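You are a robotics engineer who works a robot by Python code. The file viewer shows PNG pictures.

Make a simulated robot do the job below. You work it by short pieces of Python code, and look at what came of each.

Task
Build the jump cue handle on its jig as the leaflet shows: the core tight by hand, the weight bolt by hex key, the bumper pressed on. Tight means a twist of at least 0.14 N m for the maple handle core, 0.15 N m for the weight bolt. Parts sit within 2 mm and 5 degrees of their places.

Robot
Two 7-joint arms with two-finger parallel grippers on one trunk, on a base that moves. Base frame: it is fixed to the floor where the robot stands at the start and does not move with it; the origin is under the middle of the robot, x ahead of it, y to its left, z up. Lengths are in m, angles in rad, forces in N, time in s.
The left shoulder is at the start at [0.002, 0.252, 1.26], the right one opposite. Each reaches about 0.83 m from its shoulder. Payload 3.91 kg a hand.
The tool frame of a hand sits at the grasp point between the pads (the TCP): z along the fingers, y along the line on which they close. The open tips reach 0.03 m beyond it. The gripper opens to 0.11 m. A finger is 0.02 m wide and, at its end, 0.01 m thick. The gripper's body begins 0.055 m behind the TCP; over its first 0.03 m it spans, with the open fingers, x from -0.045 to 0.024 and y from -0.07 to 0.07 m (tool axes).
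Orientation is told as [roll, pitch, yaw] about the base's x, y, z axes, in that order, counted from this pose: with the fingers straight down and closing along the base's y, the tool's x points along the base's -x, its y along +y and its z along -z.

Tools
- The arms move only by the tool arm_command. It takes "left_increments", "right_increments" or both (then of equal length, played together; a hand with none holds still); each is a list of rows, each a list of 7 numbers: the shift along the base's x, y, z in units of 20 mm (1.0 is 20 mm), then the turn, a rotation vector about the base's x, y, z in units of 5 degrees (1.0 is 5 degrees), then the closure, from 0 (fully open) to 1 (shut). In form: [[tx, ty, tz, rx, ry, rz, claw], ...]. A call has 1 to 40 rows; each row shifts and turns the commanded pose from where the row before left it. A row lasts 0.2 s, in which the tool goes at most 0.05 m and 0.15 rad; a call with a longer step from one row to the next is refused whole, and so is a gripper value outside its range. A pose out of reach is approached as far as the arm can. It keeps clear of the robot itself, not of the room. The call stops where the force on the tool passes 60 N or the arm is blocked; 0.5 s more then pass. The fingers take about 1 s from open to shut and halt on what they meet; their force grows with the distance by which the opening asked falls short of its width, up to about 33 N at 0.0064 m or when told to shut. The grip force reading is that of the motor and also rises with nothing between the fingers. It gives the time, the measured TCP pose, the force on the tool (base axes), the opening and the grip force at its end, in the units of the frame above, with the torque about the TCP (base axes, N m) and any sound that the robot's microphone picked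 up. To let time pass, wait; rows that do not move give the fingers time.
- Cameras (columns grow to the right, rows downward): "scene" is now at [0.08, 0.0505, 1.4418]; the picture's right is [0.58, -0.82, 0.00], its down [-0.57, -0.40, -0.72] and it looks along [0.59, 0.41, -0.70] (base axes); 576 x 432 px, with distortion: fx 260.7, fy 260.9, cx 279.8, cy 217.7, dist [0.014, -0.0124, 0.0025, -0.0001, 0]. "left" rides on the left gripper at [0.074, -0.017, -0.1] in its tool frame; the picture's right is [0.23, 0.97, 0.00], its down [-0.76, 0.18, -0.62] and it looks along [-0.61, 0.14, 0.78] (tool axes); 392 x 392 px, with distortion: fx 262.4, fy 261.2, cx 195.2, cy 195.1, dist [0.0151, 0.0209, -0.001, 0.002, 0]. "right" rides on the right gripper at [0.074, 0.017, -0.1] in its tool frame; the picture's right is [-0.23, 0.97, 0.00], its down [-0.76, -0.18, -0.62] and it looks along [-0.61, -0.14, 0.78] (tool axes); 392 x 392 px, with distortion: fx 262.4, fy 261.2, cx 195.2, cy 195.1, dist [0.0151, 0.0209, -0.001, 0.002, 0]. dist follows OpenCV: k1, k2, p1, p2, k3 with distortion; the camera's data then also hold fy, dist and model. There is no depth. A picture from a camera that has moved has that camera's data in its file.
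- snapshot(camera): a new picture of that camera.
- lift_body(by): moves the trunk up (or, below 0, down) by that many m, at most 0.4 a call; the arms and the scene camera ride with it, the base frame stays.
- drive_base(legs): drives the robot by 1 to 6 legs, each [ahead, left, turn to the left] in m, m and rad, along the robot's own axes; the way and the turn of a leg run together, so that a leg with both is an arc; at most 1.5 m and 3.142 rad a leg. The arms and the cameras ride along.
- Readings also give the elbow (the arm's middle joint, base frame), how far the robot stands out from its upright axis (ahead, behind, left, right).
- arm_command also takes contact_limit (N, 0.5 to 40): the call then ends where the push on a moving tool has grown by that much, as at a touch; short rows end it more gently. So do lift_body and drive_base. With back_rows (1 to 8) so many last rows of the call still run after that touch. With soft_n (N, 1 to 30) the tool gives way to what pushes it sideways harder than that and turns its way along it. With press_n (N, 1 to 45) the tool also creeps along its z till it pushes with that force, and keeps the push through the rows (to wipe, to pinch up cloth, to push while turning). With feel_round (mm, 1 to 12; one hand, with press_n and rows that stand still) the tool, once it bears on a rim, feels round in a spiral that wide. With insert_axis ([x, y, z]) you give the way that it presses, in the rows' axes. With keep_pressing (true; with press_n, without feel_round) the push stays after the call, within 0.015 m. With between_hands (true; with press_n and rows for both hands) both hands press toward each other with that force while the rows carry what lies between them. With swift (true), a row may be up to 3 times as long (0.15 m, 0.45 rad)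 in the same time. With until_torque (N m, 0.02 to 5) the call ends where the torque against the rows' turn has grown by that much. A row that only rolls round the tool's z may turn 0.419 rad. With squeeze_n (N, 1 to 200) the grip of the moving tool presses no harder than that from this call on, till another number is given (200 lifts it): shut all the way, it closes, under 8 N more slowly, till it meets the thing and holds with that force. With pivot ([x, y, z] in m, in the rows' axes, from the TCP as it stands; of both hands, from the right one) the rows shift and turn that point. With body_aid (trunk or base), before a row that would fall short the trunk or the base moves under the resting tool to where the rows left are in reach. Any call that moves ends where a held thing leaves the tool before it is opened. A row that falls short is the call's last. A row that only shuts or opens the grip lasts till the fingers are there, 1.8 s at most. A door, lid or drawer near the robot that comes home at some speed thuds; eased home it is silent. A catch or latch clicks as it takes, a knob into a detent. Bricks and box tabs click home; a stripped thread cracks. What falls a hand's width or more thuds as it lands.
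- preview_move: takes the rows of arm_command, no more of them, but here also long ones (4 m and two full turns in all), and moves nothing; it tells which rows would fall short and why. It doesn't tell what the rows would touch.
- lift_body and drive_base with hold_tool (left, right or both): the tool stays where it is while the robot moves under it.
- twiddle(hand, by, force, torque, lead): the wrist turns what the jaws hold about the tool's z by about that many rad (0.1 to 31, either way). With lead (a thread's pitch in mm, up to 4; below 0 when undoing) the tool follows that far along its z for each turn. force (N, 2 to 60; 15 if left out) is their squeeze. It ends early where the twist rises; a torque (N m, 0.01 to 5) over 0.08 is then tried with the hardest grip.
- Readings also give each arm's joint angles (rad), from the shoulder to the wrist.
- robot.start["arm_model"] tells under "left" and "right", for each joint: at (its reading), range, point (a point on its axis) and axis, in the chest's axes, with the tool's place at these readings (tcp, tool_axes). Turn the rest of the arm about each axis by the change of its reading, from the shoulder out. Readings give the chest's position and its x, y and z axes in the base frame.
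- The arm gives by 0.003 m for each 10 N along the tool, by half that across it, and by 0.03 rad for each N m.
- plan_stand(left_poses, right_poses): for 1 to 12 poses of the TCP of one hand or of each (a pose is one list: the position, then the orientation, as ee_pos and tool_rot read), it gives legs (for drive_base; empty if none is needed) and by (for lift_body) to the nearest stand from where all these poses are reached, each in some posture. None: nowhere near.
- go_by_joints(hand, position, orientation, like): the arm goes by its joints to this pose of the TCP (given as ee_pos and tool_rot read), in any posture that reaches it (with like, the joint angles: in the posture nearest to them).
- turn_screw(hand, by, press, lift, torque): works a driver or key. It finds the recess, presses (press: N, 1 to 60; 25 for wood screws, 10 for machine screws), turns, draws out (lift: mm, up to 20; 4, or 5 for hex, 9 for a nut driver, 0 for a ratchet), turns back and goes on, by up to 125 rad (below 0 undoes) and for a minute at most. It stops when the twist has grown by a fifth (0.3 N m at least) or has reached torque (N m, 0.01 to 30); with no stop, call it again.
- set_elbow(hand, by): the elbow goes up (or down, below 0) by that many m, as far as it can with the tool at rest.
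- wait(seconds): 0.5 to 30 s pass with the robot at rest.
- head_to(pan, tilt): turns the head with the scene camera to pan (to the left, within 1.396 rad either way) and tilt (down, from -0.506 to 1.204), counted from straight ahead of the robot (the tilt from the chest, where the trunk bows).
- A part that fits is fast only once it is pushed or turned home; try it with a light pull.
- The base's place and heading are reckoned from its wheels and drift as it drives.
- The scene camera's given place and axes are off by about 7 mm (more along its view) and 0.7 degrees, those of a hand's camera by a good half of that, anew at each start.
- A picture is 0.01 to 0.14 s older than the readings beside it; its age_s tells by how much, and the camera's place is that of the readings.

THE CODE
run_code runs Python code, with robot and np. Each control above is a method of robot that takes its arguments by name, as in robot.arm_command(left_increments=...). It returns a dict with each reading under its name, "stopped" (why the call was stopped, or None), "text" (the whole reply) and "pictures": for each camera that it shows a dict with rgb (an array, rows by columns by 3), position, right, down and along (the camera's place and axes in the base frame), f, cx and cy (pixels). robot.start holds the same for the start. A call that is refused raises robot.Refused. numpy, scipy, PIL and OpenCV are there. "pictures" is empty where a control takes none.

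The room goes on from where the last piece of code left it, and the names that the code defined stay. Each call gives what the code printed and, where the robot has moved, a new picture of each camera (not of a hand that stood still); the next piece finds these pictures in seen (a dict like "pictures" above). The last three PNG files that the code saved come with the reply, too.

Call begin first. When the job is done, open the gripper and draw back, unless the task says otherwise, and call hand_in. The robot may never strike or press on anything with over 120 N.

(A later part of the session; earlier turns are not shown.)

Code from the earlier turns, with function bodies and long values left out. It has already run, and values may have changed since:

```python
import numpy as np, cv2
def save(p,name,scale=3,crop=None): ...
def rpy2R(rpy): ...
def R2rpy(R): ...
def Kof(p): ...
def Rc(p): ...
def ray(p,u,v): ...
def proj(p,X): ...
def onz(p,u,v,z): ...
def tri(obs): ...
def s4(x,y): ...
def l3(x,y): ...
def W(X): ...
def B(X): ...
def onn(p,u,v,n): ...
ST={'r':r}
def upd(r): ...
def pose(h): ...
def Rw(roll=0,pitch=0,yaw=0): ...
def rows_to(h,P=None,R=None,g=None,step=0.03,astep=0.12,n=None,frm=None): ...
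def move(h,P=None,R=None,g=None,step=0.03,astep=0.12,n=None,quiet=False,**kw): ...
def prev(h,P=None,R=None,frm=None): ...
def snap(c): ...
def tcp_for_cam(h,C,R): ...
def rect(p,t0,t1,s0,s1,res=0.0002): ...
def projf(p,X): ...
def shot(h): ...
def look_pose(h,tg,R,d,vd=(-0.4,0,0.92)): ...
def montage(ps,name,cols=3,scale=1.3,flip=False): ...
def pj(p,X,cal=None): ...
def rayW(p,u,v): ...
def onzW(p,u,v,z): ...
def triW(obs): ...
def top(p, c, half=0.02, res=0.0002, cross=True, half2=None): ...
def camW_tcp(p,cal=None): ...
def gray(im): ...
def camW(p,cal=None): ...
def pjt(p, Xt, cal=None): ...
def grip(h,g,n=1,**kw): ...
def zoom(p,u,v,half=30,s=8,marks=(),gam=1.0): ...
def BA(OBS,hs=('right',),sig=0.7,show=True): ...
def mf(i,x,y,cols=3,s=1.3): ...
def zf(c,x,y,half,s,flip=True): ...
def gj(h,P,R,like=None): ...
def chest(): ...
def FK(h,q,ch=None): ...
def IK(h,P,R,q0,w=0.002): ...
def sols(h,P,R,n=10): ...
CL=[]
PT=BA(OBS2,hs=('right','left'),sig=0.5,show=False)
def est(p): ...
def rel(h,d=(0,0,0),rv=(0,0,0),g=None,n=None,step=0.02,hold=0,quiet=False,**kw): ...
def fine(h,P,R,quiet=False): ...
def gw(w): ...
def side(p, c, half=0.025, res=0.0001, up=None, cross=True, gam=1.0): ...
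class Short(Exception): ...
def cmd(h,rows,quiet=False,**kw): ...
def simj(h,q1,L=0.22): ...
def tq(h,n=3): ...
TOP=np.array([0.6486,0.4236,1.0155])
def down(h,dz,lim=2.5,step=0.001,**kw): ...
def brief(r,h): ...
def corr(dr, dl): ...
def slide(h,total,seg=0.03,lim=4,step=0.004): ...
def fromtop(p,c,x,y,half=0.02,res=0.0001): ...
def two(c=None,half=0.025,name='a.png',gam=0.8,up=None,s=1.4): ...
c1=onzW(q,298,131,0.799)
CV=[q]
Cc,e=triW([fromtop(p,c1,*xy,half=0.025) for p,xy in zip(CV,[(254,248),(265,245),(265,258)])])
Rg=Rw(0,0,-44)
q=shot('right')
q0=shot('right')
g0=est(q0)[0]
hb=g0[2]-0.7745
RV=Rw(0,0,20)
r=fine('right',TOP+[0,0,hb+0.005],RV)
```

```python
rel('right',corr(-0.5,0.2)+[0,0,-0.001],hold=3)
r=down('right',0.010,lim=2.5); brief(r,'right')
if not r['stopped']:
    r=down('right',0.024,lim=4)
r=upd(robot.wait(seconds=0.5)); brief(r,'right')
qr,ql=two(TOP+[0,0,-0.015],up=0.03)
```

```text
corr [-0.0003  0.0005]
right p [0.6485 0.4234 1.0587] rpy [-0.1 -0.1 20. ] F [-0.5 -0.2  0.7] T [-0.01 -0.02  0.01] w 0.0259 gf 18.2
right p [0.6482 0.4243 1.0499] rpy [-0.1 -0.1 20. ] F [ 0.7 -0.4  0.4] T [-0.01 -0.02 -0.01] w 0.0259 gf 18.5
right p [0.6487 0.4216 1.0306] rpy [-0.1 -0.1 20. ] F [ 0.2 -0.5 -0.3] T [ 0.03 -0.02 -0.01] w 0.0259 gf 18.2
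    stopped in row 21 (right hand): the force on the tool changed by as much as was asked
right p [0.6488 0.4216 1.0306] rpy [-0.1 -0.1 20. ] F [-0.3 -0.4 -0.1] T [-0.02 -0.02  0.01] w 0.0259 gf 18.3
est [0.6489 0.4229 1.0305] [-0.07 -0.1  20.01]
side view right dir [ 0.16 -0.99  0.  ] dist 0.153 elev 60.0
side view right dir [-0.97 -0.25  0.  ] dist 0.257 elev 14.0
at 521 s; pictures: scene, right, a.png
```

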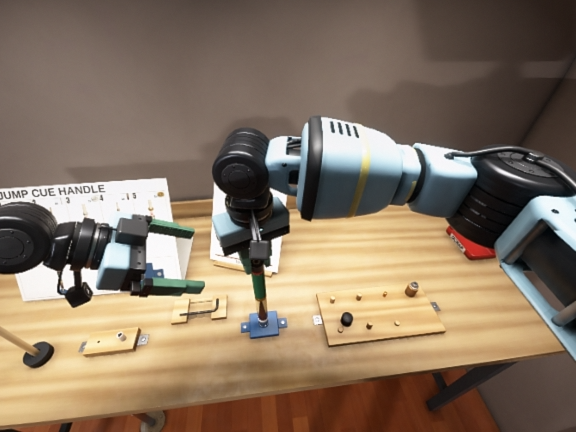

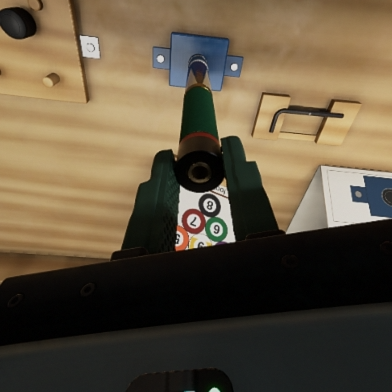

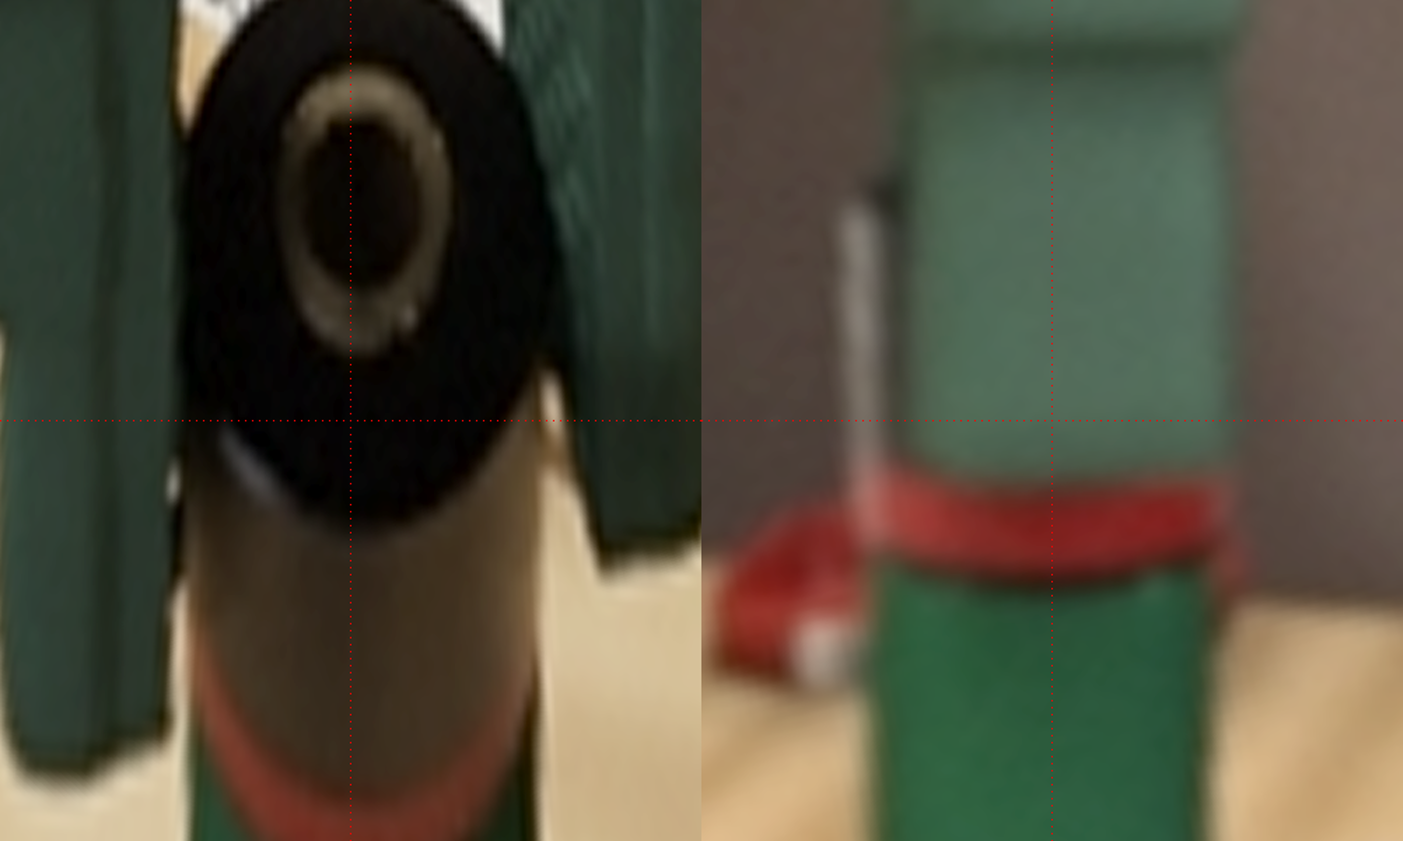

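```python
grip('right',gw(0.045))
rel('right',[0,0,0.04],step=0.01,quiet=True)
qa=shot('right'); ql=shot('left')
move('right',[0.64,0.33,1.05],Rw(0,0,0),quiet=True)
r=move('right',[0.63,0.20,0.92],Rw(0,-10,0)); print(r['right_joint angles'])
Bo=PT['bolt']; BV=[]
for R,d in [(Rw(0,-45,-10),0.16),(Rw(0,-10,-50),0.165),(Rw(0,-10,40),0.165),(Rw(0,0,0),0.165)]:
    P=look_pose('right',Bo,R,d,vd=(-0.42,-0.07,0.9)); r=move('right',P,R,quiet=True); print(P,r['right_joint angles']); BV.append(shot('right'))
montage([top(qa,TOP,0.02,0.0001),side(ql,TOP,0.02)],'b.png',2,1)
montage([side(BV[0],Bo,0.02,gam=0.8)]+[top(p,Bo,0.02,0.0001) for p in BV[1:]],'a.png',4,1)
```

```text
right p [0.6488 0.4216 1.0306] rpy [-0.1 -0.1 20. ] F [-0.8  0.9 -0.9] T [-0.02 -0.03 -0.01] w 0.045 gf 0.0
right p [0.6307 0.1975 0.9195] rpy [ -0.2 -10.2   0.1] F [-0.3 -0.4 -0.1] T [-0.01  0.   -0.04] w 0.045 gf 0.1
[1.635, 0.885, -1.627, 2.061, 1.15, -1.37, 1.222]
[0.6613 0.0336 0.8547] [1.318, 1.244, -1.676, 2.039, 0.176, -0.915, 1.604]
[0.682  0.0343 0.8678] [1.524, 1.03, -1.573, 1.686, 1.175, -1.299, 1.604]
[0.6891 0.0277 0.8678] [1.56, 1.105, -1.621, 1.616, 1.438, -1.072, -0.168]
[0.6932 0.0291 0.8677] [1.581, 0.995, -1.625, 1.51, 1.431, -1.262, 0.541]
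side view right dir [-0.97 -0.25  0.  ] dist 0.253 elev 11.0
side view right dir [-0.24 -0.97  0.  ] dist 0.163 elev 20.0
at 535 s; pictures: scene, right, b.png, a.png
```

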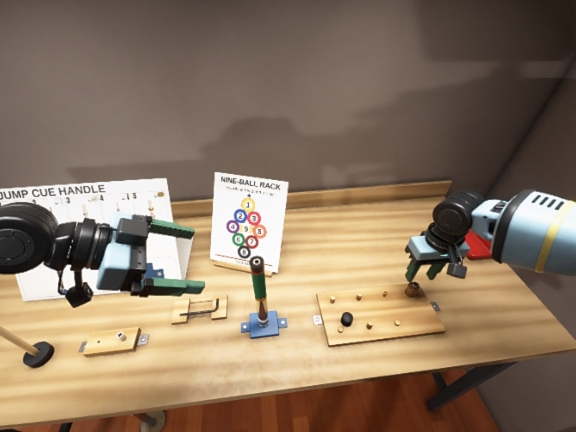

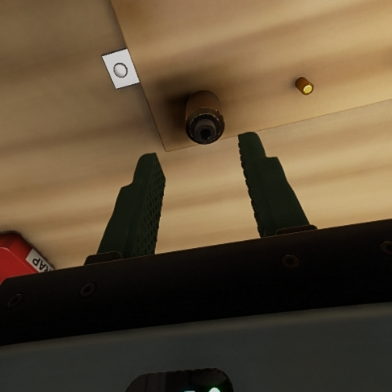

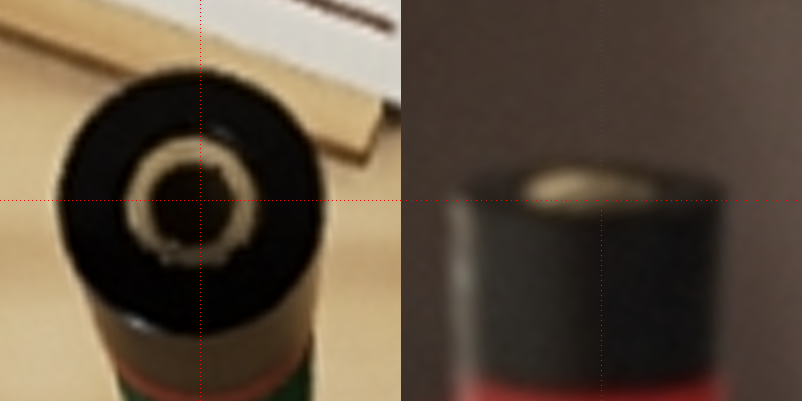

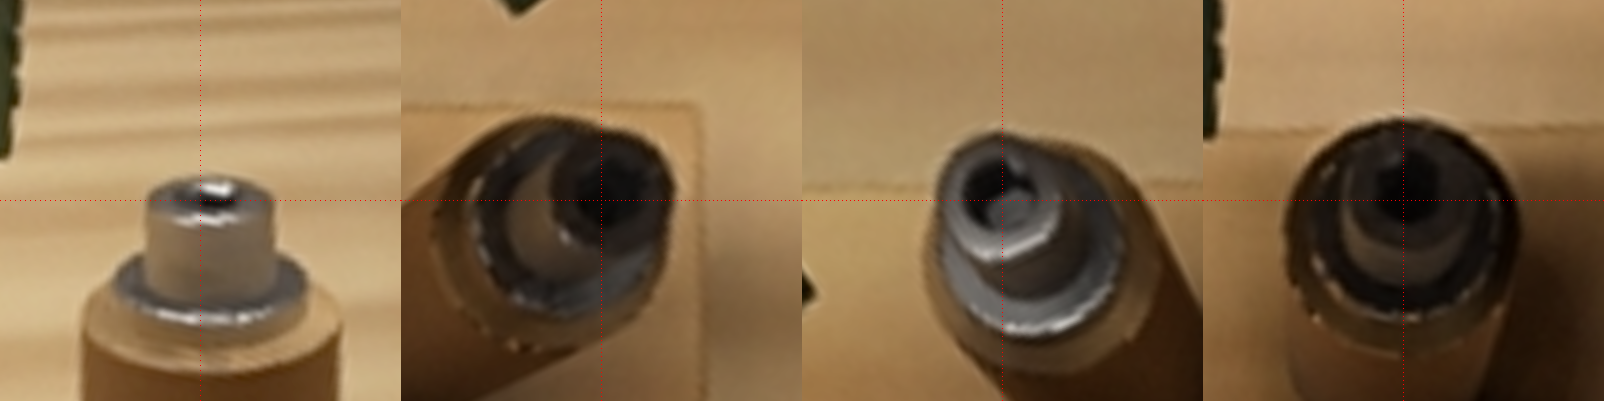

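```python
Bo2,e=triW([fromtop(p,Bo,*xy) for p,xy in zip(BV[1:],[(211,193),(196,195),(202,186)])]+[(BV[0],*pj(BV[0],Bo+np.array([-0.24,-0.97,0])*0.001)[0])]); print(Bo2,e)
Bo=Bo2
Rg=Rw(0,0,0)
grip('right',gw(0.019),quiet=True)
r=fine('right',[Bo[0],Bo[1],0.853],Rg)
q=shot('right'); print(est(q)[0])
montage([top(q,Bo,0.02,0.0001)],'a.png',1,1.5)
```

```text
[0.6893 0.0341 0.819 ] [0.35, 0.69, 0.73, 0.9]
right p [0.6878 0.0347 0.8534] rpy [-0.1  0.1  0.2] F [-0.   0.4  0.2] T [0.02 0.02 0.01] w 0.0188 gf 0.1
[0.6879 0.0347 0.8536]
at 537 s; pictures: scene, right, a.png
```

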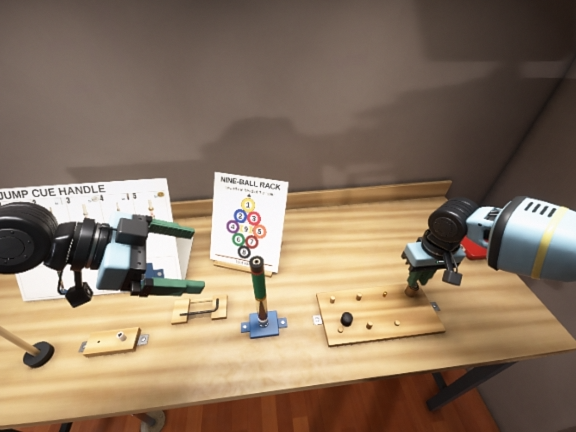

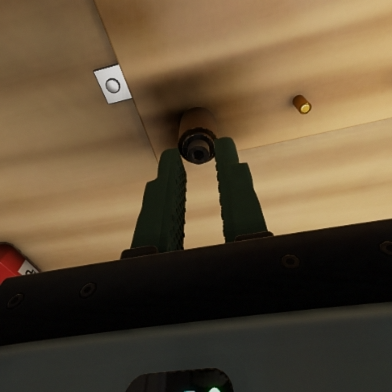

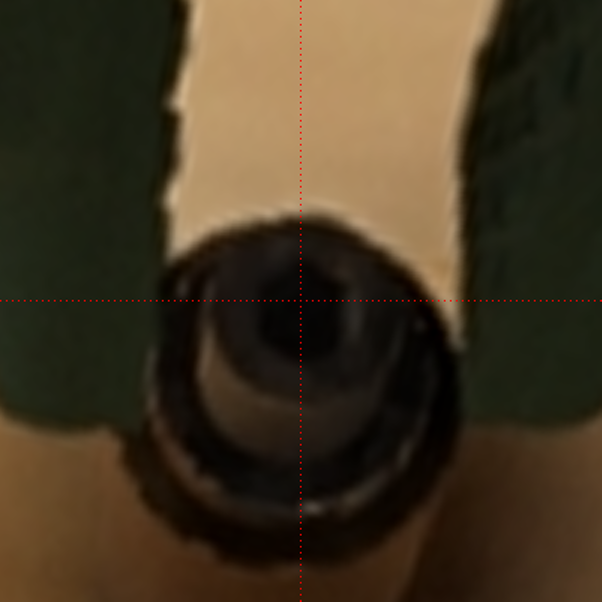

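```python
rel('right',[0.0007,-0.0007,-0.002],hold=1,quiet=True)
r=down('right',0.014)
rel('right',[0,0,0.0008],hold=3)
grip('right',1,squeeze_n=8)
r=grip('right',1,n=2,squeeze_n=20)
q0=shot('right'); g0=est(q0)[0]; print(g0,np.degrees(R2rpy(est(q0)[1])))
r=rel('right',[0,0,0.055],step=0.004,contact_limit=5,hold=2)
q1=shot('right'); g1=est(q1)[0]
montage([side(q0,g0-[0,0,0.04],0.02,up=0.04,gam=0.7),side(q1,g1-[0,0,0.04],0.02,up=0.04,gam=0.7)],'a.png',2,1)
```

```text
right p [0.6884 0.0346 0.8408] rpy [-0.2  0.1  0.2] F [-0.4 -0.  -0.3] T [-0.   -0.01 -0.01] w 0.0188 gf 0.1
    stopped in row 13 (right hand): the force on the tool changed by as much as was asked
right p [0.689  0.0349 0.8421] rpy [-0.1  0.1  0.1] F [-0.3  0.   0.5] T [ 0.02  0.03 -0.01] w 0.0188 gf 0.1
right p [0.6889 0.0348 0.8422] rpy [-0.2  0.1  0.1] F [ 0.7  0.6 -0.9] T [-0.02 -0.   -0.01] w 0.0124 gf 7.0
right p [0.689  0.0349 0.8422] rpy [-0.1  0.1  0.1] F [-1.  -0.1 -0.8] T [ 0.06 -0.02  0.  ] w 0.0116 gf 17.7
[0.6895 0.0355 0.8417] [-0.1357  0.0699  0.0757]
right p [0.688  0.0345 0.8971] rpy [-0.1  0.1  0.2] F [0.1 0.2 0.6] T [-0.05 -0.04  0.02] w 0.0116 gf 17.6
side view right dir [-0.2  -0.98  0.  ] dist 0.161 elev 61.0
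side view right dir [-0.2  -0.98  0.  ] dist 0.161 elev 61.0
at 547 s; pictures: scene, right, a.png
```

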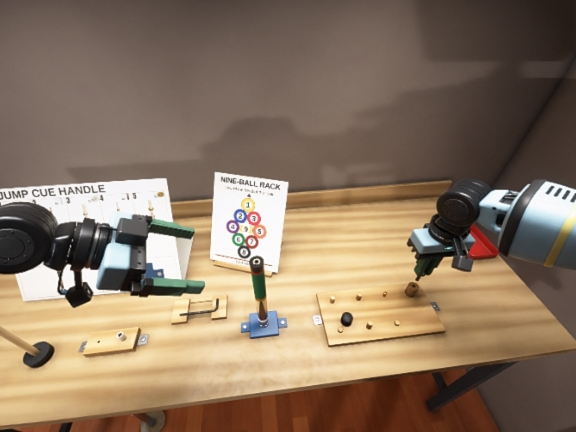

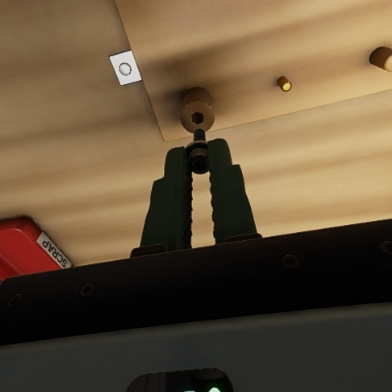

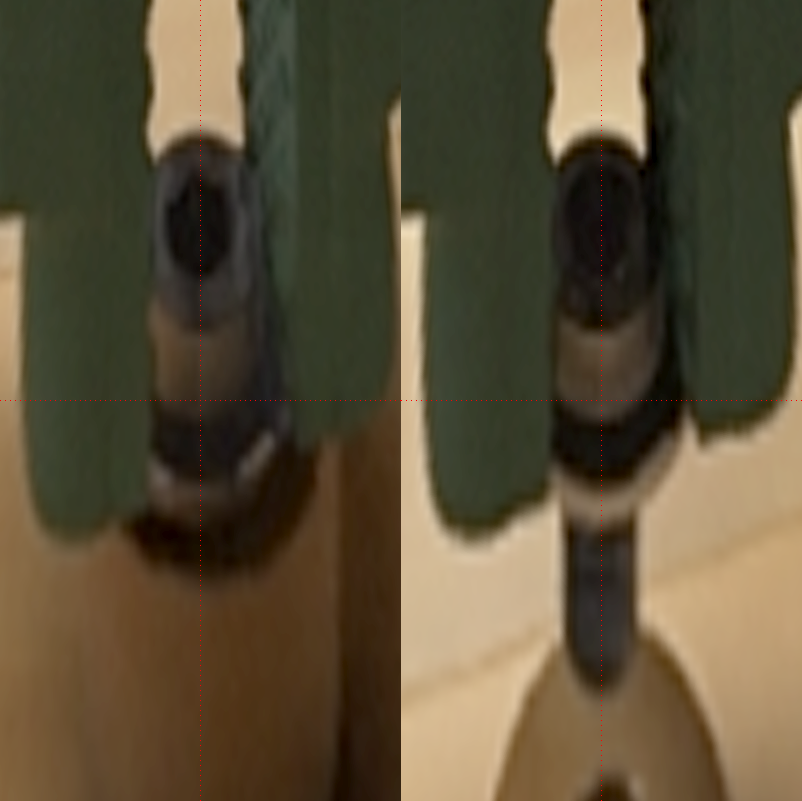

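```python
r=move('right',[0.66,0.20,0.93],Rw(0,0,0),quiet=True)
r=move('right',[0.65,0.32,1.02],Rw(0,0,10),quiet=True)
r=move('right',[0.648,0.36,1.11],RV); print(r['right_joint angles'])
r=move('right',TOP+[0,0,0.063+0.02],RV,quiet=True)
r=fine('right',TOP+[0,0,0.063+0.006],RV); print(r['right_joint angles'])
qr,ql=two(TOP+[0,0,0.015],up=0.035,gam=0.65)
```

```text
right p [0.6474 0.361  1.1094] rpy [ 0.2 -0.1 19.8] F [0.1 0.4 0. ] T [-0.03  0.04  0.02] w 0.0116 gf 18.0
[1.953, 0.372, -1.384, 1.712, 1.663, -1.766, 1.007]
right p [0.6468 0.4222 1.0855] rpy [-0.2  0.2 20.3] F [ 0.1  0.1 -0.4] T [-0.01  0.   -0.02] w 0.0116 gf 17.7
[1.939, 0.199, -1.433, 1.592, 1.623, -1.721, 1.044]
est [0.6472 0.4225 1.0857] [-0.21  0.13 20.3 ]
side view right dir [ 0.16 -0.99  0.  ] dist 0.176 elev 63.0
side view right dir [-0.97 -0.26  0.  ] dist 0.251 elev 8.0
at 553 s; pictures: scene, right, a.png
```

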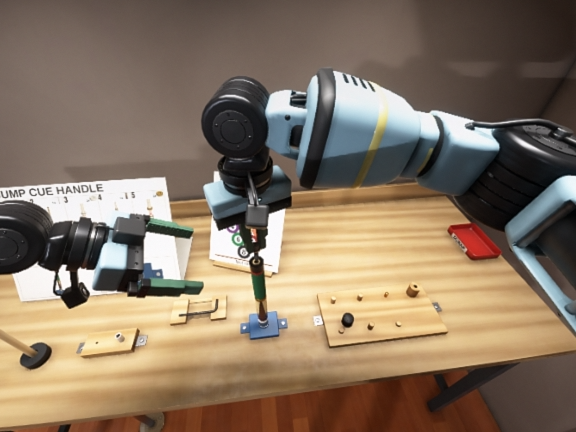

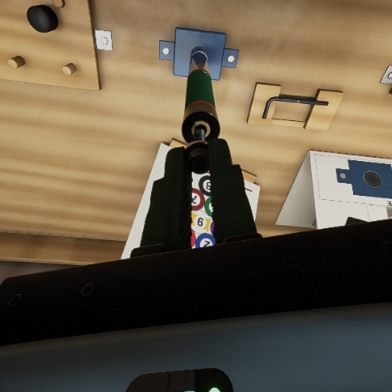

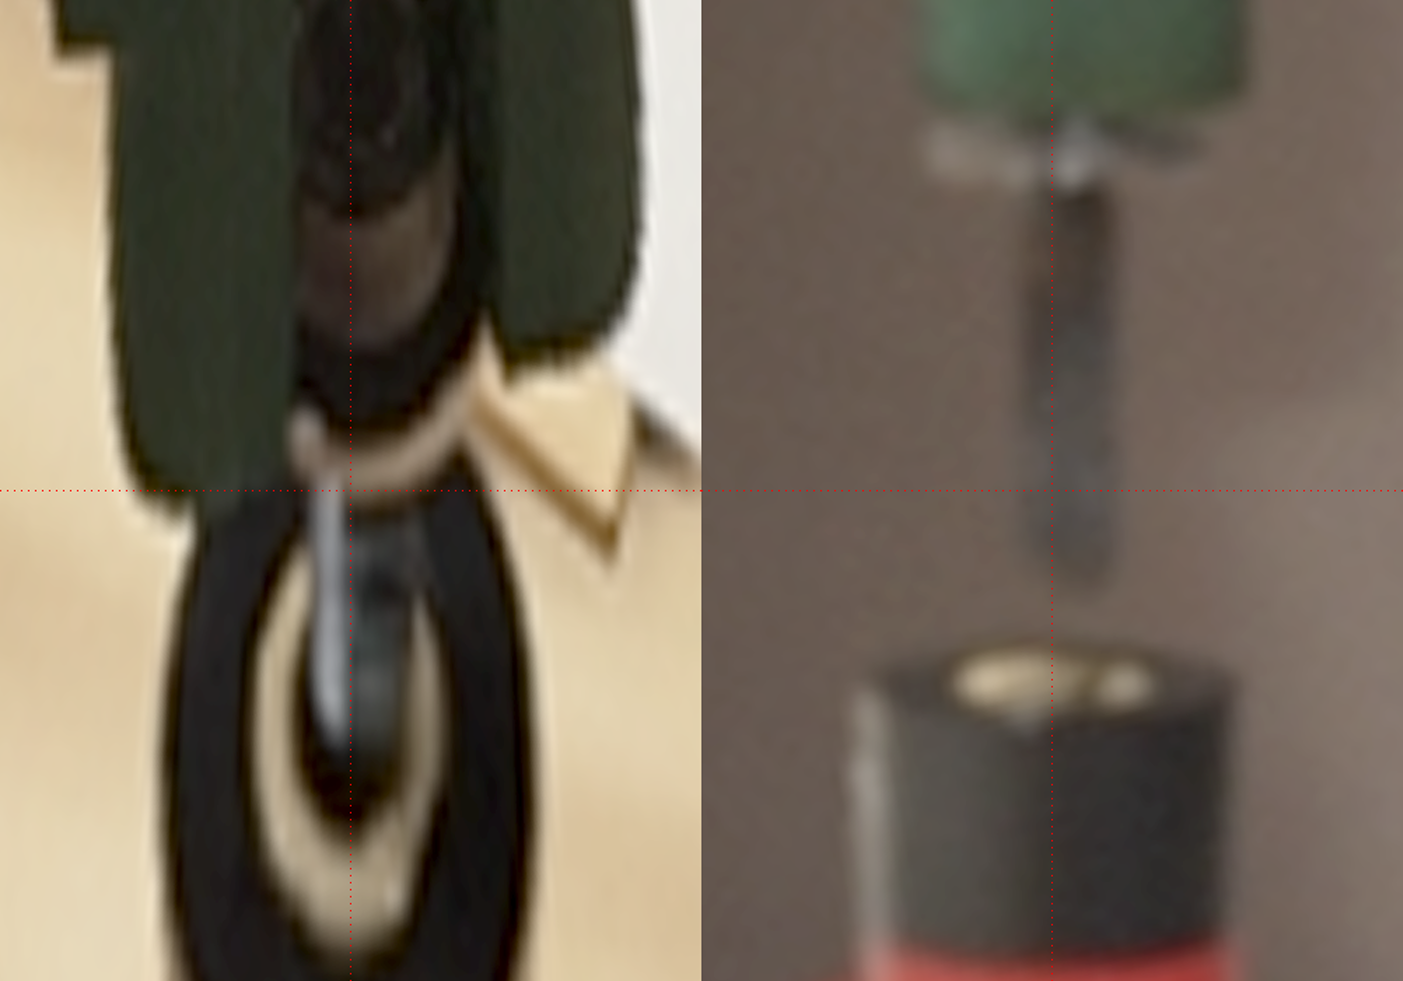

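```python
rel('right',corr(-0.65,-1.3)+[0,0,-0.004],hold=3)
qr,ql=two(TOP+[0,0,0.005],up=0.02,gam=0.65)
```

```text
corr [0.0011 0.0008]
right p [0.6487 0.4227 1.0818] rpy [-0.2  0.2 20.3] F [ 0.3 -0.   0.5] T [ 0.02 -0.02  0.01] w 0.0116 gf 17.3
est [0.6494 0.423  1.0814] [-0.19  0.1  20.24]
side view right dir [ 0.16 -0.99  0.  ] dist 0.18 elev 65.0
side view right dir [-0.97 -0.26  0.  ] dist 0.253 elev 10.0
at 554 s; pictures: scene, right, a.png
```

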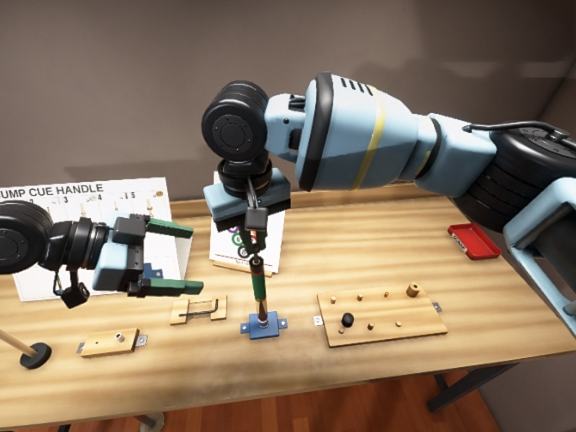

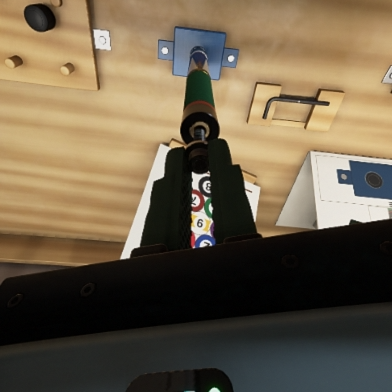

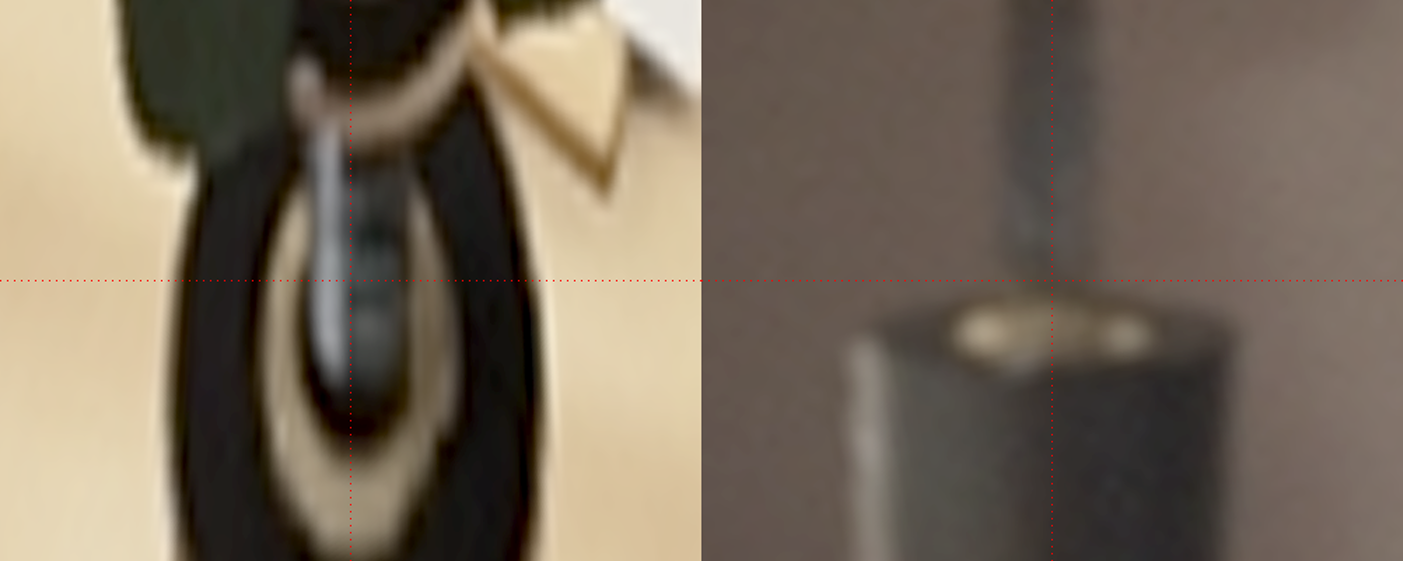

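```python
r=down('right',0.034,lim=3)
r=upd(robot.wait(seconds=0.5)); brief(r,'right')
qr,ql=two(TOP+[0,0,0.005],up=0.025,gam=0.65)
```

```text
right p [0.6475 0.4234 1.0547] rpy [-0.1  0.2 20.3] F [-0.2 -0.   0.8] T [ 0.02 -0.01 -0.03] w 0.0116 gf 18.8
    stopped in row 30 (right hand): the force on the tool changed by as much as was asked
right p [0.6475 0.4233 1.0547] rpy [-0.1  0.2 20.3] F [-2.4  2.6  0.2] T [0.04 0.   0.  ] w 0.0116 gf 18.0
est [0.6481 0.4234 1.0536] [-0.07  0.13 20.27]
side view right dir [ 0.15 -0.99  0.  ] dist 0.156 elev 60.0
side view right dir [-0.97 -0.26  0.  ] dist 0.253 elev 10.0
at 561 s; pictures: scene, right, a.png
```

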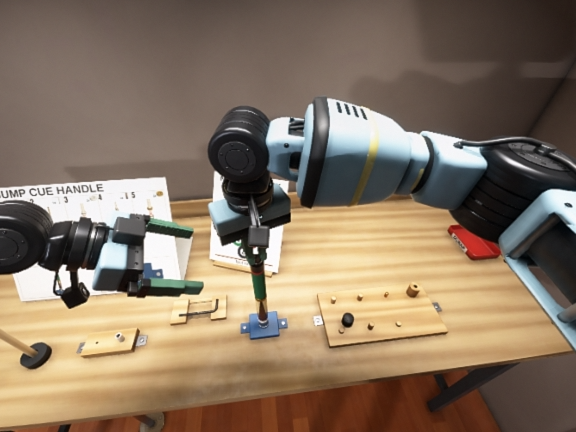

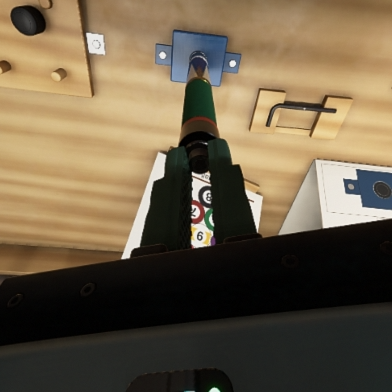

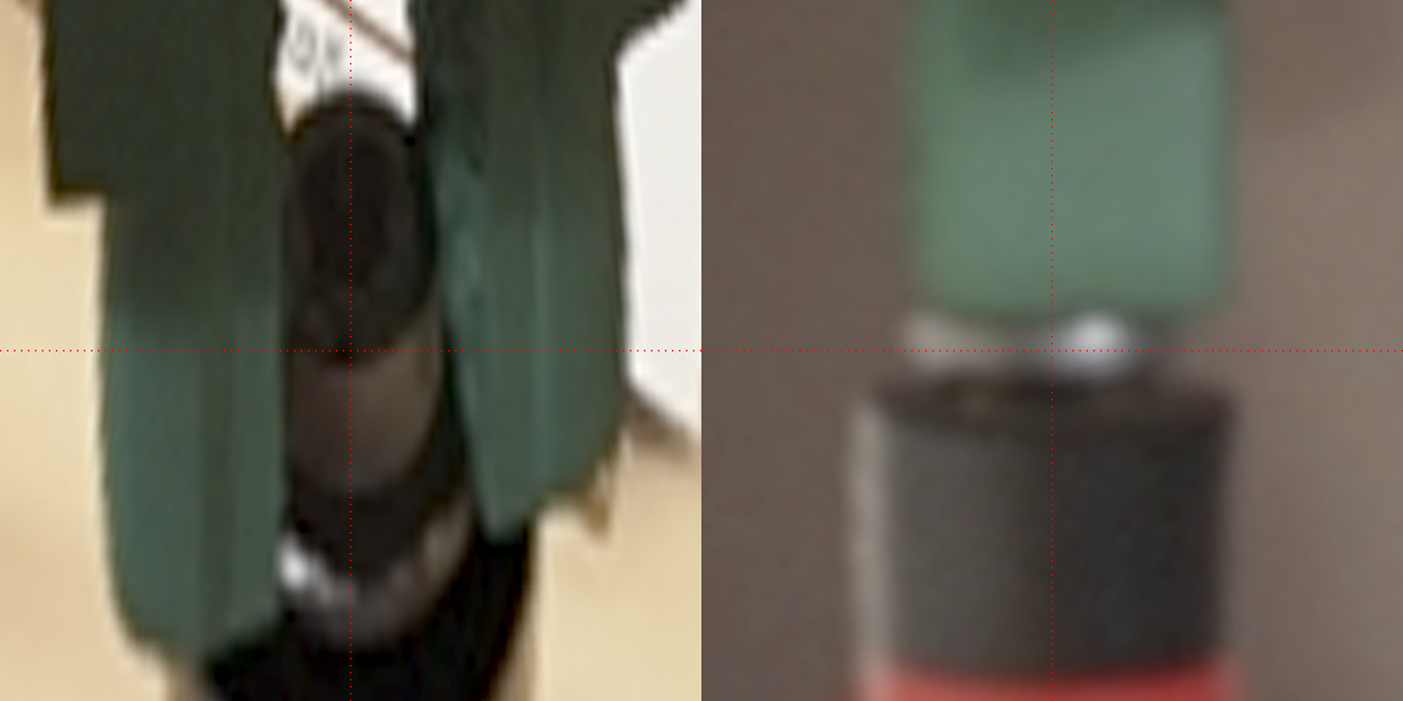

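```python
r=rel('right',[-0.0003,0.0004,0],hold=3)
r=rel('right',[0,0,0],[0,0,-90],n=12,press_n=3,until_torque=0.08)
r=upd(robot.wait(seconds=0.6)); brief(r,'right'); print(r['right_joint angles'])
grip('right',gw(0.04))
rel('right',[0,0,0.03],step=0.01,quiet=True)
qa=shot('right')
rel('right',rv=[0,0,90],quiet=True)
qr=shot('right'); ql=shot('left')
BT=TOP+[0,0,0.0145]
montage([top(qa,BT,0.02,0.0001),top(qr,BT,0.02,0.0001),side(ql,BT,0.02,gam=0.7)],'a.png',3,1.2)
```

```text
right p [0.6474 0.4233 1.0547] rpy [-0.1  0.2 20.3] F [0.1 0.1 0. ] T [0.06 0.04 0.02] w 0.0116 gf 18.2
right p [0.6475 0.4239 1.0543] rpy [  0.2   0.1 -69.8] F [1.7 1.7 3.7] T [0.06 0.03 0.03] w 0.0116 gf 18.2
right p [0.6474 0.4239 1.0543] rpy [  0.2   0.2 -69.8] F [0.4 3.  2.7] T [0.05 0.   0.02] w 0.0116 gf 18.1
[1.845, 0.201, -1.415, 1.607, 1.529, -1.714, 2.62]
right p [0.6474 0.4231 1.0523] rpy [  0.1  -0.4 -70. ] F [0.6 0.2 0.6] T [ 0.01  0.03 -0.02] w 0.0395 gf 0.0
side view right dir [-0.97 -0.26  0.  ] dist 0.251 elev 8.0
at 571 s; pictures: scene, right, a.png
```

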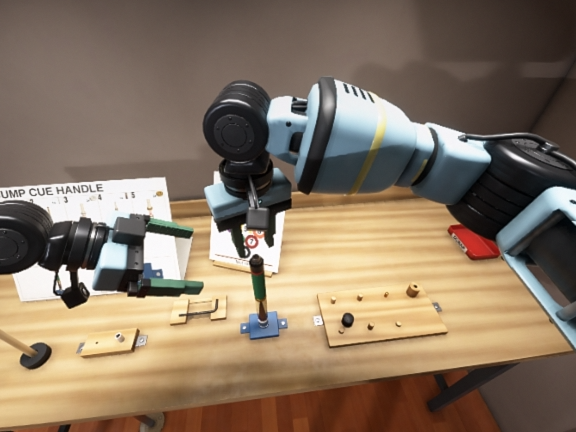

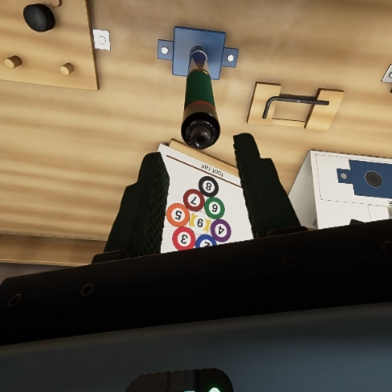

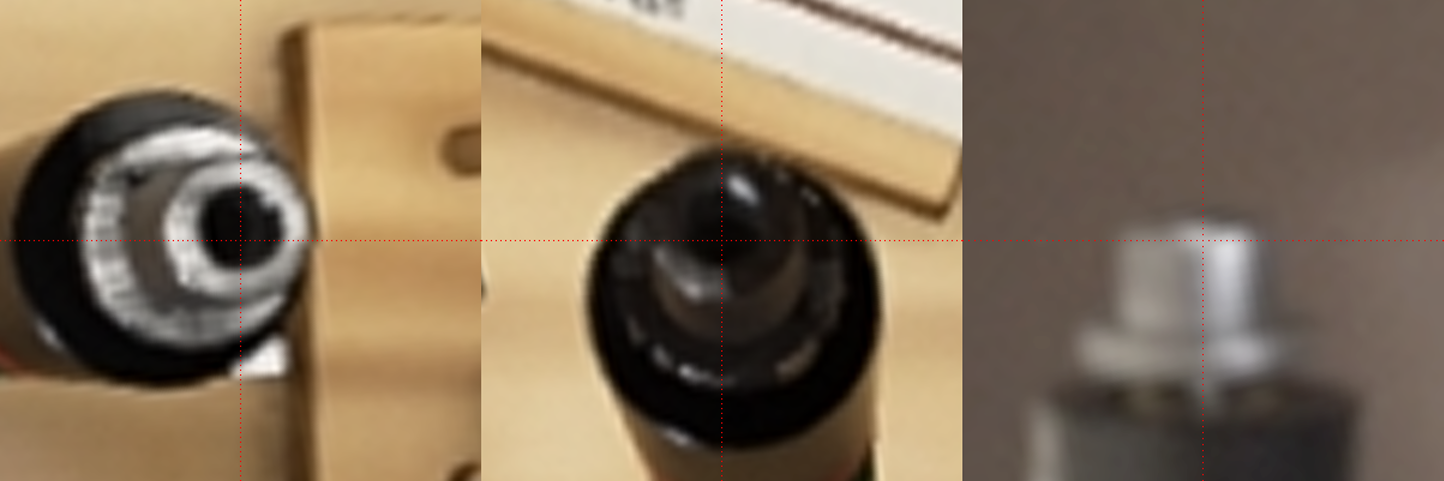

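```python
BT=np.array([0.6493,0.4233,1.030])
r=move('right',[0.62,0.33,1.12],Rw(0,0,10),quiet=True)
montage([top(p,[0.70,0.582,0.7755],0.04,0.00015,half2=0.07) for p in CL[:2]],'a.png',1,1)
q0=np.array(ST['r']['left_joint angles'])
for n,(P,R) in dict(pick=([0.692,0.582,0.797],Rw(0,0,-90)),up=([0.66,0.582,0.95],Rw(0,0,-60)),h20=([0.60,0.57,0.97],Rw(0,-90,-20)),h0=([0.60,0.57,0.97],Rw(0,-90,0)),h45=([0.60,0.57,0.97],Rw(0,-90,-45))).items():
    q,e=IK('left',np.array(P),R,q0); print(n,q.round(2),round(e,3),FK('left',q)[2][3].round(2))
print(IK('right',np.array([0.62,0.56,1.01]),Rw(0,0,60),np.array(ST['r']['right_joint angles'])))
```

```text
pick [ 1.44  0.53 -1.56  1.48  1.19 -1.32 -0.58] 0.0 [0.51 0.81 1.07]
up [ 1.83  0.66 -1.69  1.83  1.48 -1.43  0.13] 0.0 [0.52 0.85 1.18]
h20 [ 0.61  0.93 -1.15  2.35  2.17  0.91 -1.55] 0.0 [0.31 0.92 1.  ]
h0 [ 0.34  0.58 -0.9   2.32  2.08  1.11 -1.87] 0.0 [0.26 0.83 0.92]
h45 [ 0.65  1.11 -1.06  2.25  1.8   0.35 -0.99] 0.0 [0.31 0.96 1.05]
(array([ 1.9428, -0.1886, -1.6511,  1.2793,  1.6422, -1.4986,  0.4152]), np.float64(0.00011645963969218321))
at 572 s; pictures: scene, right, a.png
```

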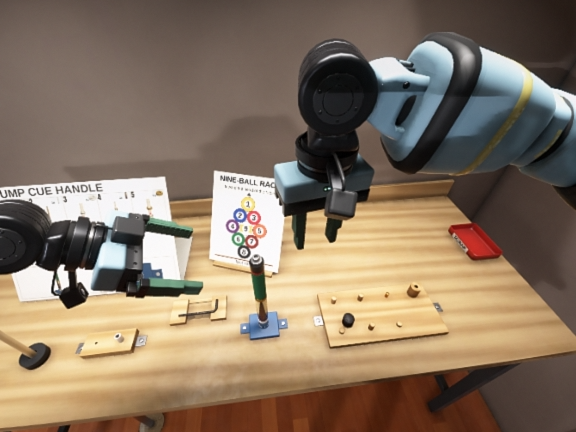

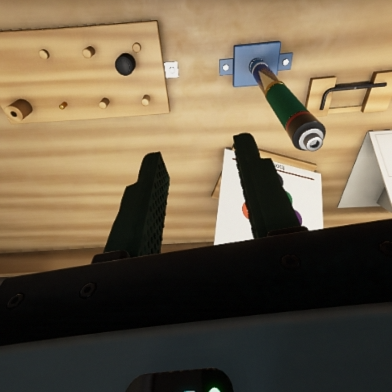

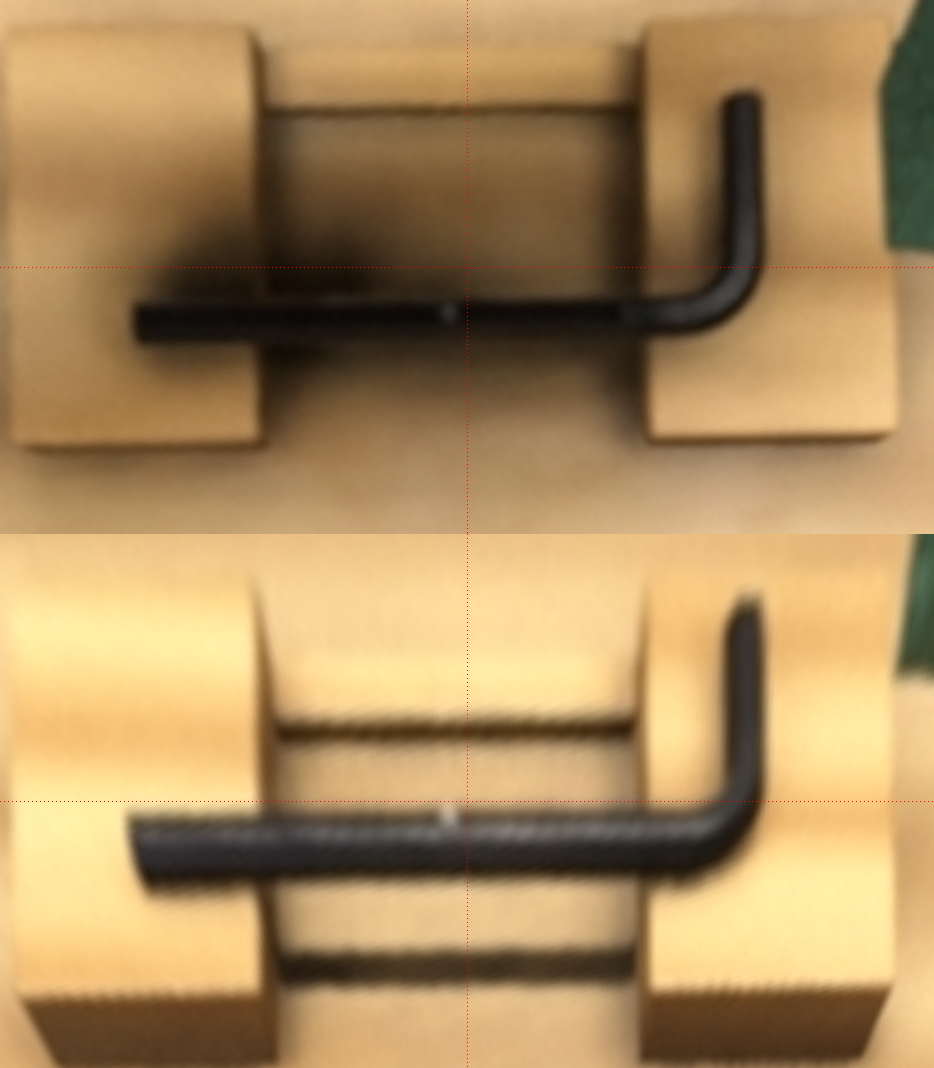

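```python
RK=Rw(0,0,-90); KG=np.array([0.692,0.596,0.7745])
r=move('left',[0.65,0.60,0.98],Rw(0,-20,-85),g=gw(0.025)); print(r['left_joint angles'])
r=move('left',KG+[0,0,0.08],RK,quiet=True)
r=fine('left',KG+[0,0,0.042],RK); print(r['left_joint angles'])
q=shot('left'); print(est(q)[0],np.degrees(R2rpy(est(q)[1])))
montage([top(q,KG,0.04,0.00015,half2=0.07)],'a.png',1,1)
```

```text
left p [0.6501 0.5997 0.981 ] rpy [  0.2 -19.9 -85.1] F [-0.  -0.4  0.7] T [-0.01  0.01 -0.03] w 0.0248 gf 0.1
[1.635, 0.901, -1.4, 1.941, 1.569, -1.288, -0.478]
left p [0.6919 0.5957 0.8171] rpy [ -0.3   0.2 -90. ] F [-0.1 -0.5  0.2] T [0.   0.03 0.01] w 0.0248 gf 0.0
[1.508, 0.576, -1.623, 1.515, 1.258, -1.304, -0.579]
[0.6921 0.5964 0.8175] [ -0.2042   0.1942 -90.0573]
at 576 s; pictures: scene, left, a.png
```

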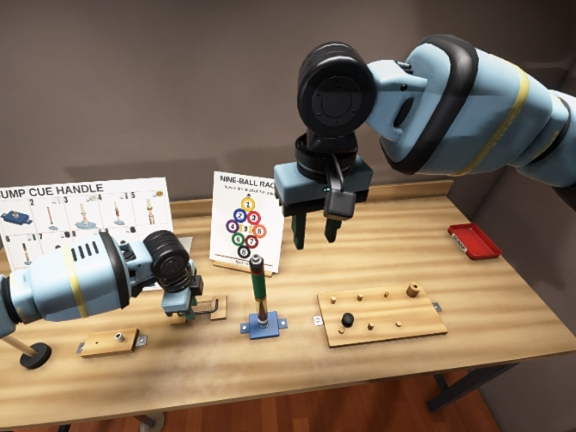

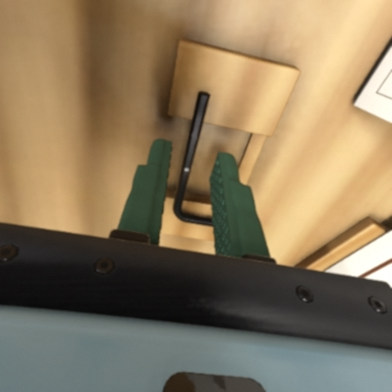

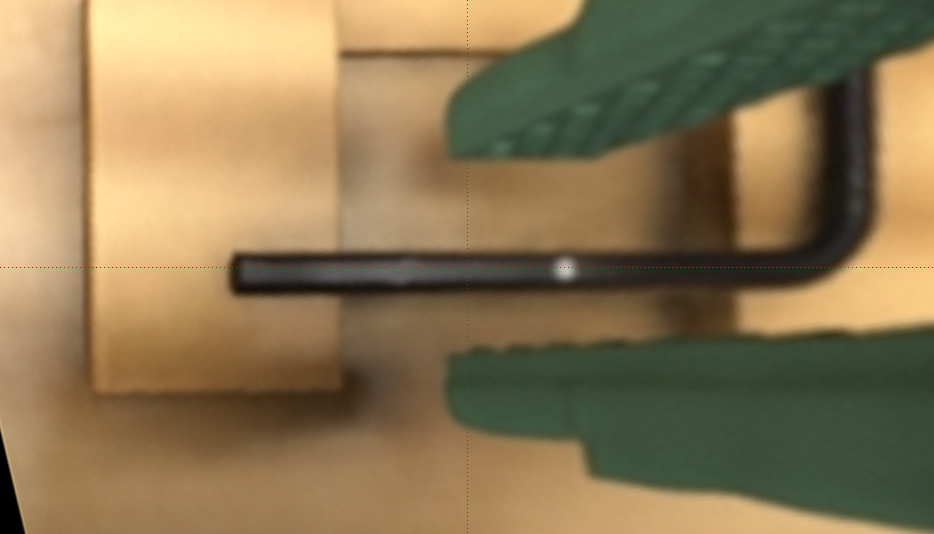

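```python
rel('left',[-0.0006,0,-0.010],[0.2,-0.2,0.7],g=gw(0.016),hold=1,quiet=True)
r=down('left',0.0105); brief(r,'left')
grip('left',1,squeeze_n=8)
r=grip('left',1,n=2,squeeze_n=20)
qk0=shot('left'); KPICK=est(qk0); print(KPICK[0],np.degrees(R2rpy(KPICK[1])))
r=rel('left',[0,0,0.05],step=0.006,hold=2)
qk1=shot('left')
montage([qk0,qk1],'a.png',2,2,flip=True)
```

```text
left p [0.693  0.5955 0.7956] rpy [  0.1   0.5 -89.2] F [-0.5  0.1  0.4] T [-0.    0.02 -0.03] w 0.0158 gf 0.0
left p [0.6929 0.5956 0.7956] rpy [  0.2   0.5 -89.2] F [ 0.6 -0.7  0.7] T [-0.02  0.02  0.01] w 0.0063 gf 9.7
left p [0.693  0.5957 0.7955] rpy [  0.2   0.5 -89.2] F [ 0.3 -0.6  0.1] T [0.   0.01 0.  ] w 0.0062 gf 20.3
[0.6922 0.5956 0.796 ] [  0.298    0.5614 -89.2617]
left p [0.6922 0.5957 0.8461] rpy [  0.2   0.5 -89.1] F [ 0.4 -0.1 -0.6] T [-0.04 -0.01 -0.01] w 0.0062 gf 20.3
at 584 s; pictures: scene, left, a.png
```

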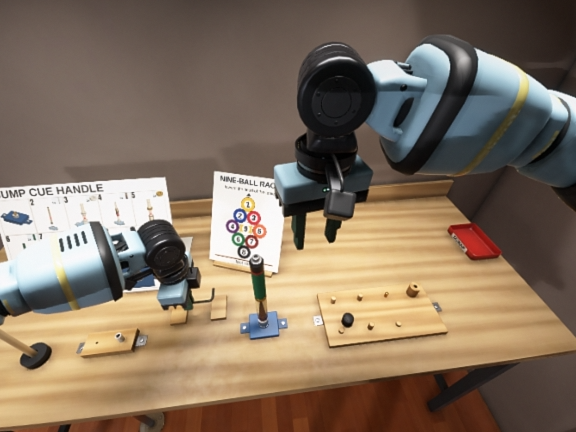

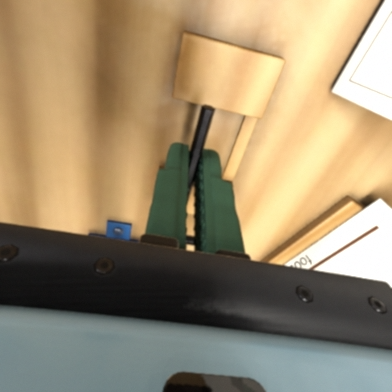

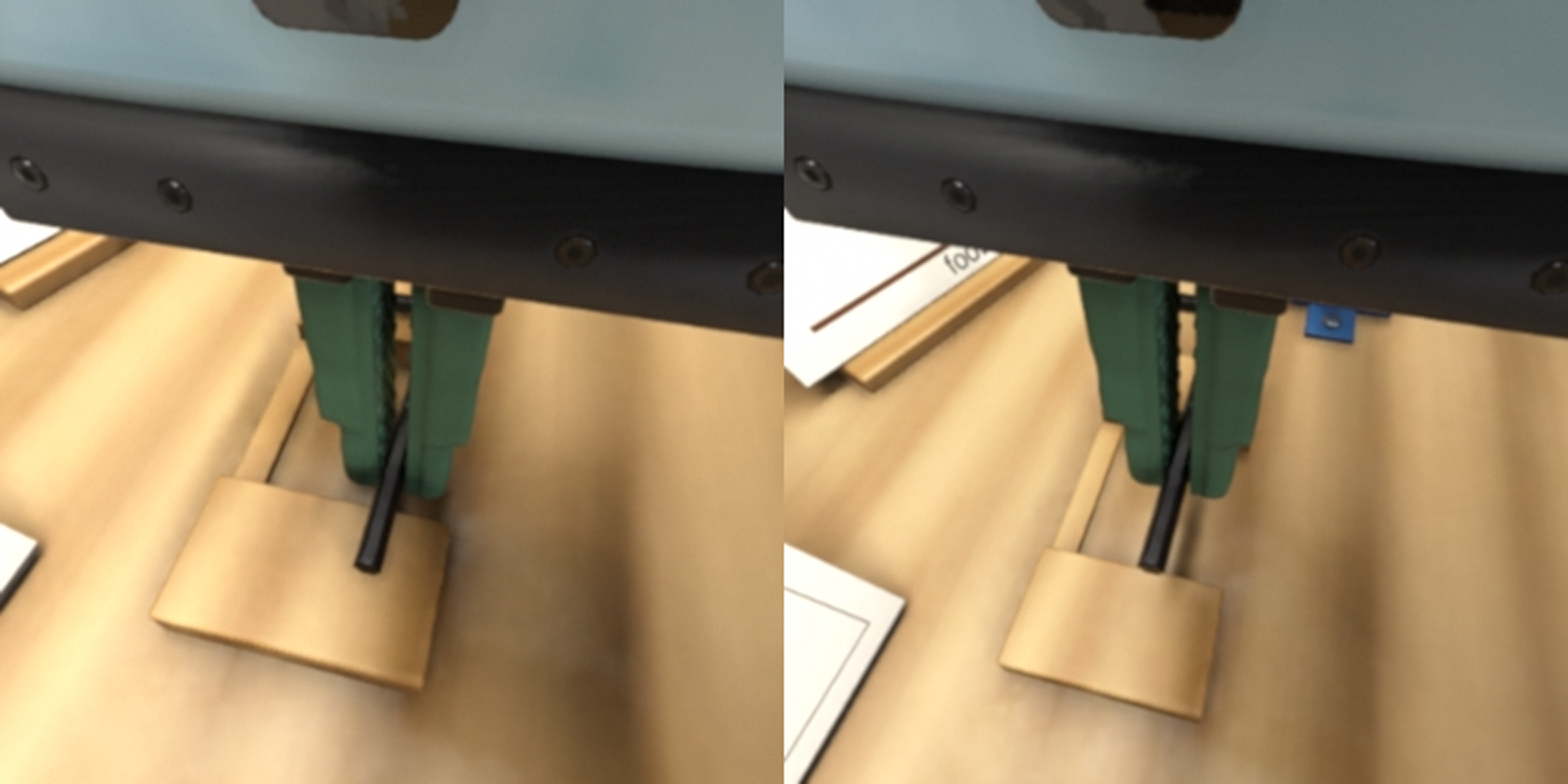

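```python
RH=Rw(0,-50,-90); PH=np.array([0.59,0.64,1.04])
r=move('left',[0.65,0.62,0.95],Rw(0,-15,-90),quiet=True)
r=move('left',PH,RH); print(r['left_joint angles'])
ql=shot('left'); Pl,Rl=est(ql)
ktip=Pl+Rl@[0.035,0,0.0215]; kcor=Pl+Rl@[-0.0555,0,0.0215]; kend=Pl+Rl@[-0.0555,0.033,0.0215]
print(ktip,kcor,kend)
RG=Rw(40,0,0); ax=RG[:,2]
prev('right',kcor-0.06*ax,RG)
r=move('right',[0.59,0.45,1.14],Rw(25,0,0),g=gw(0.03),quiet=True)
r=move('right',kcor-0.06*ax,RG); print(r['right_joint angles'])
qr=shot('right'); ql=shot('left')
K3=np.array([ktip,kcor,kend])
montage([zoom(q,*pj(q,(ktip+kcor)/2)[0],75,5,pj(q,K3),0.7) for q in (qr,ql)],'a.png',2,1)
```

```text
left p [0.5906 0.6407 1.0412] rpy [  0.3 -50.1 -90.3] F [-0.1 -0.4 -0.5] T [-0.01  0.    0.02] w 0.0062 gf 20.3
[1.415, 1.276, -1.182, 2.077, 2.124, -1.009, -1.002]
[0.5909 0.6464 1.0003] [0.5906 0.5882 1.0697] [0.6236 0.5882 1.0699]
every row is in reach
right p [0.5905 0.5504 1.1167] rpy [40.1  0.   0.1] F [-0.7  0.2 -0.4] T [-0.01  0.    0.  ] w 0.0293 gf 0.1
[1.78, 0.19, -1.297, 1.801, 1.513, -1.141, 1.59]
at 590 s; pictures: scene, right, left, a.png
```

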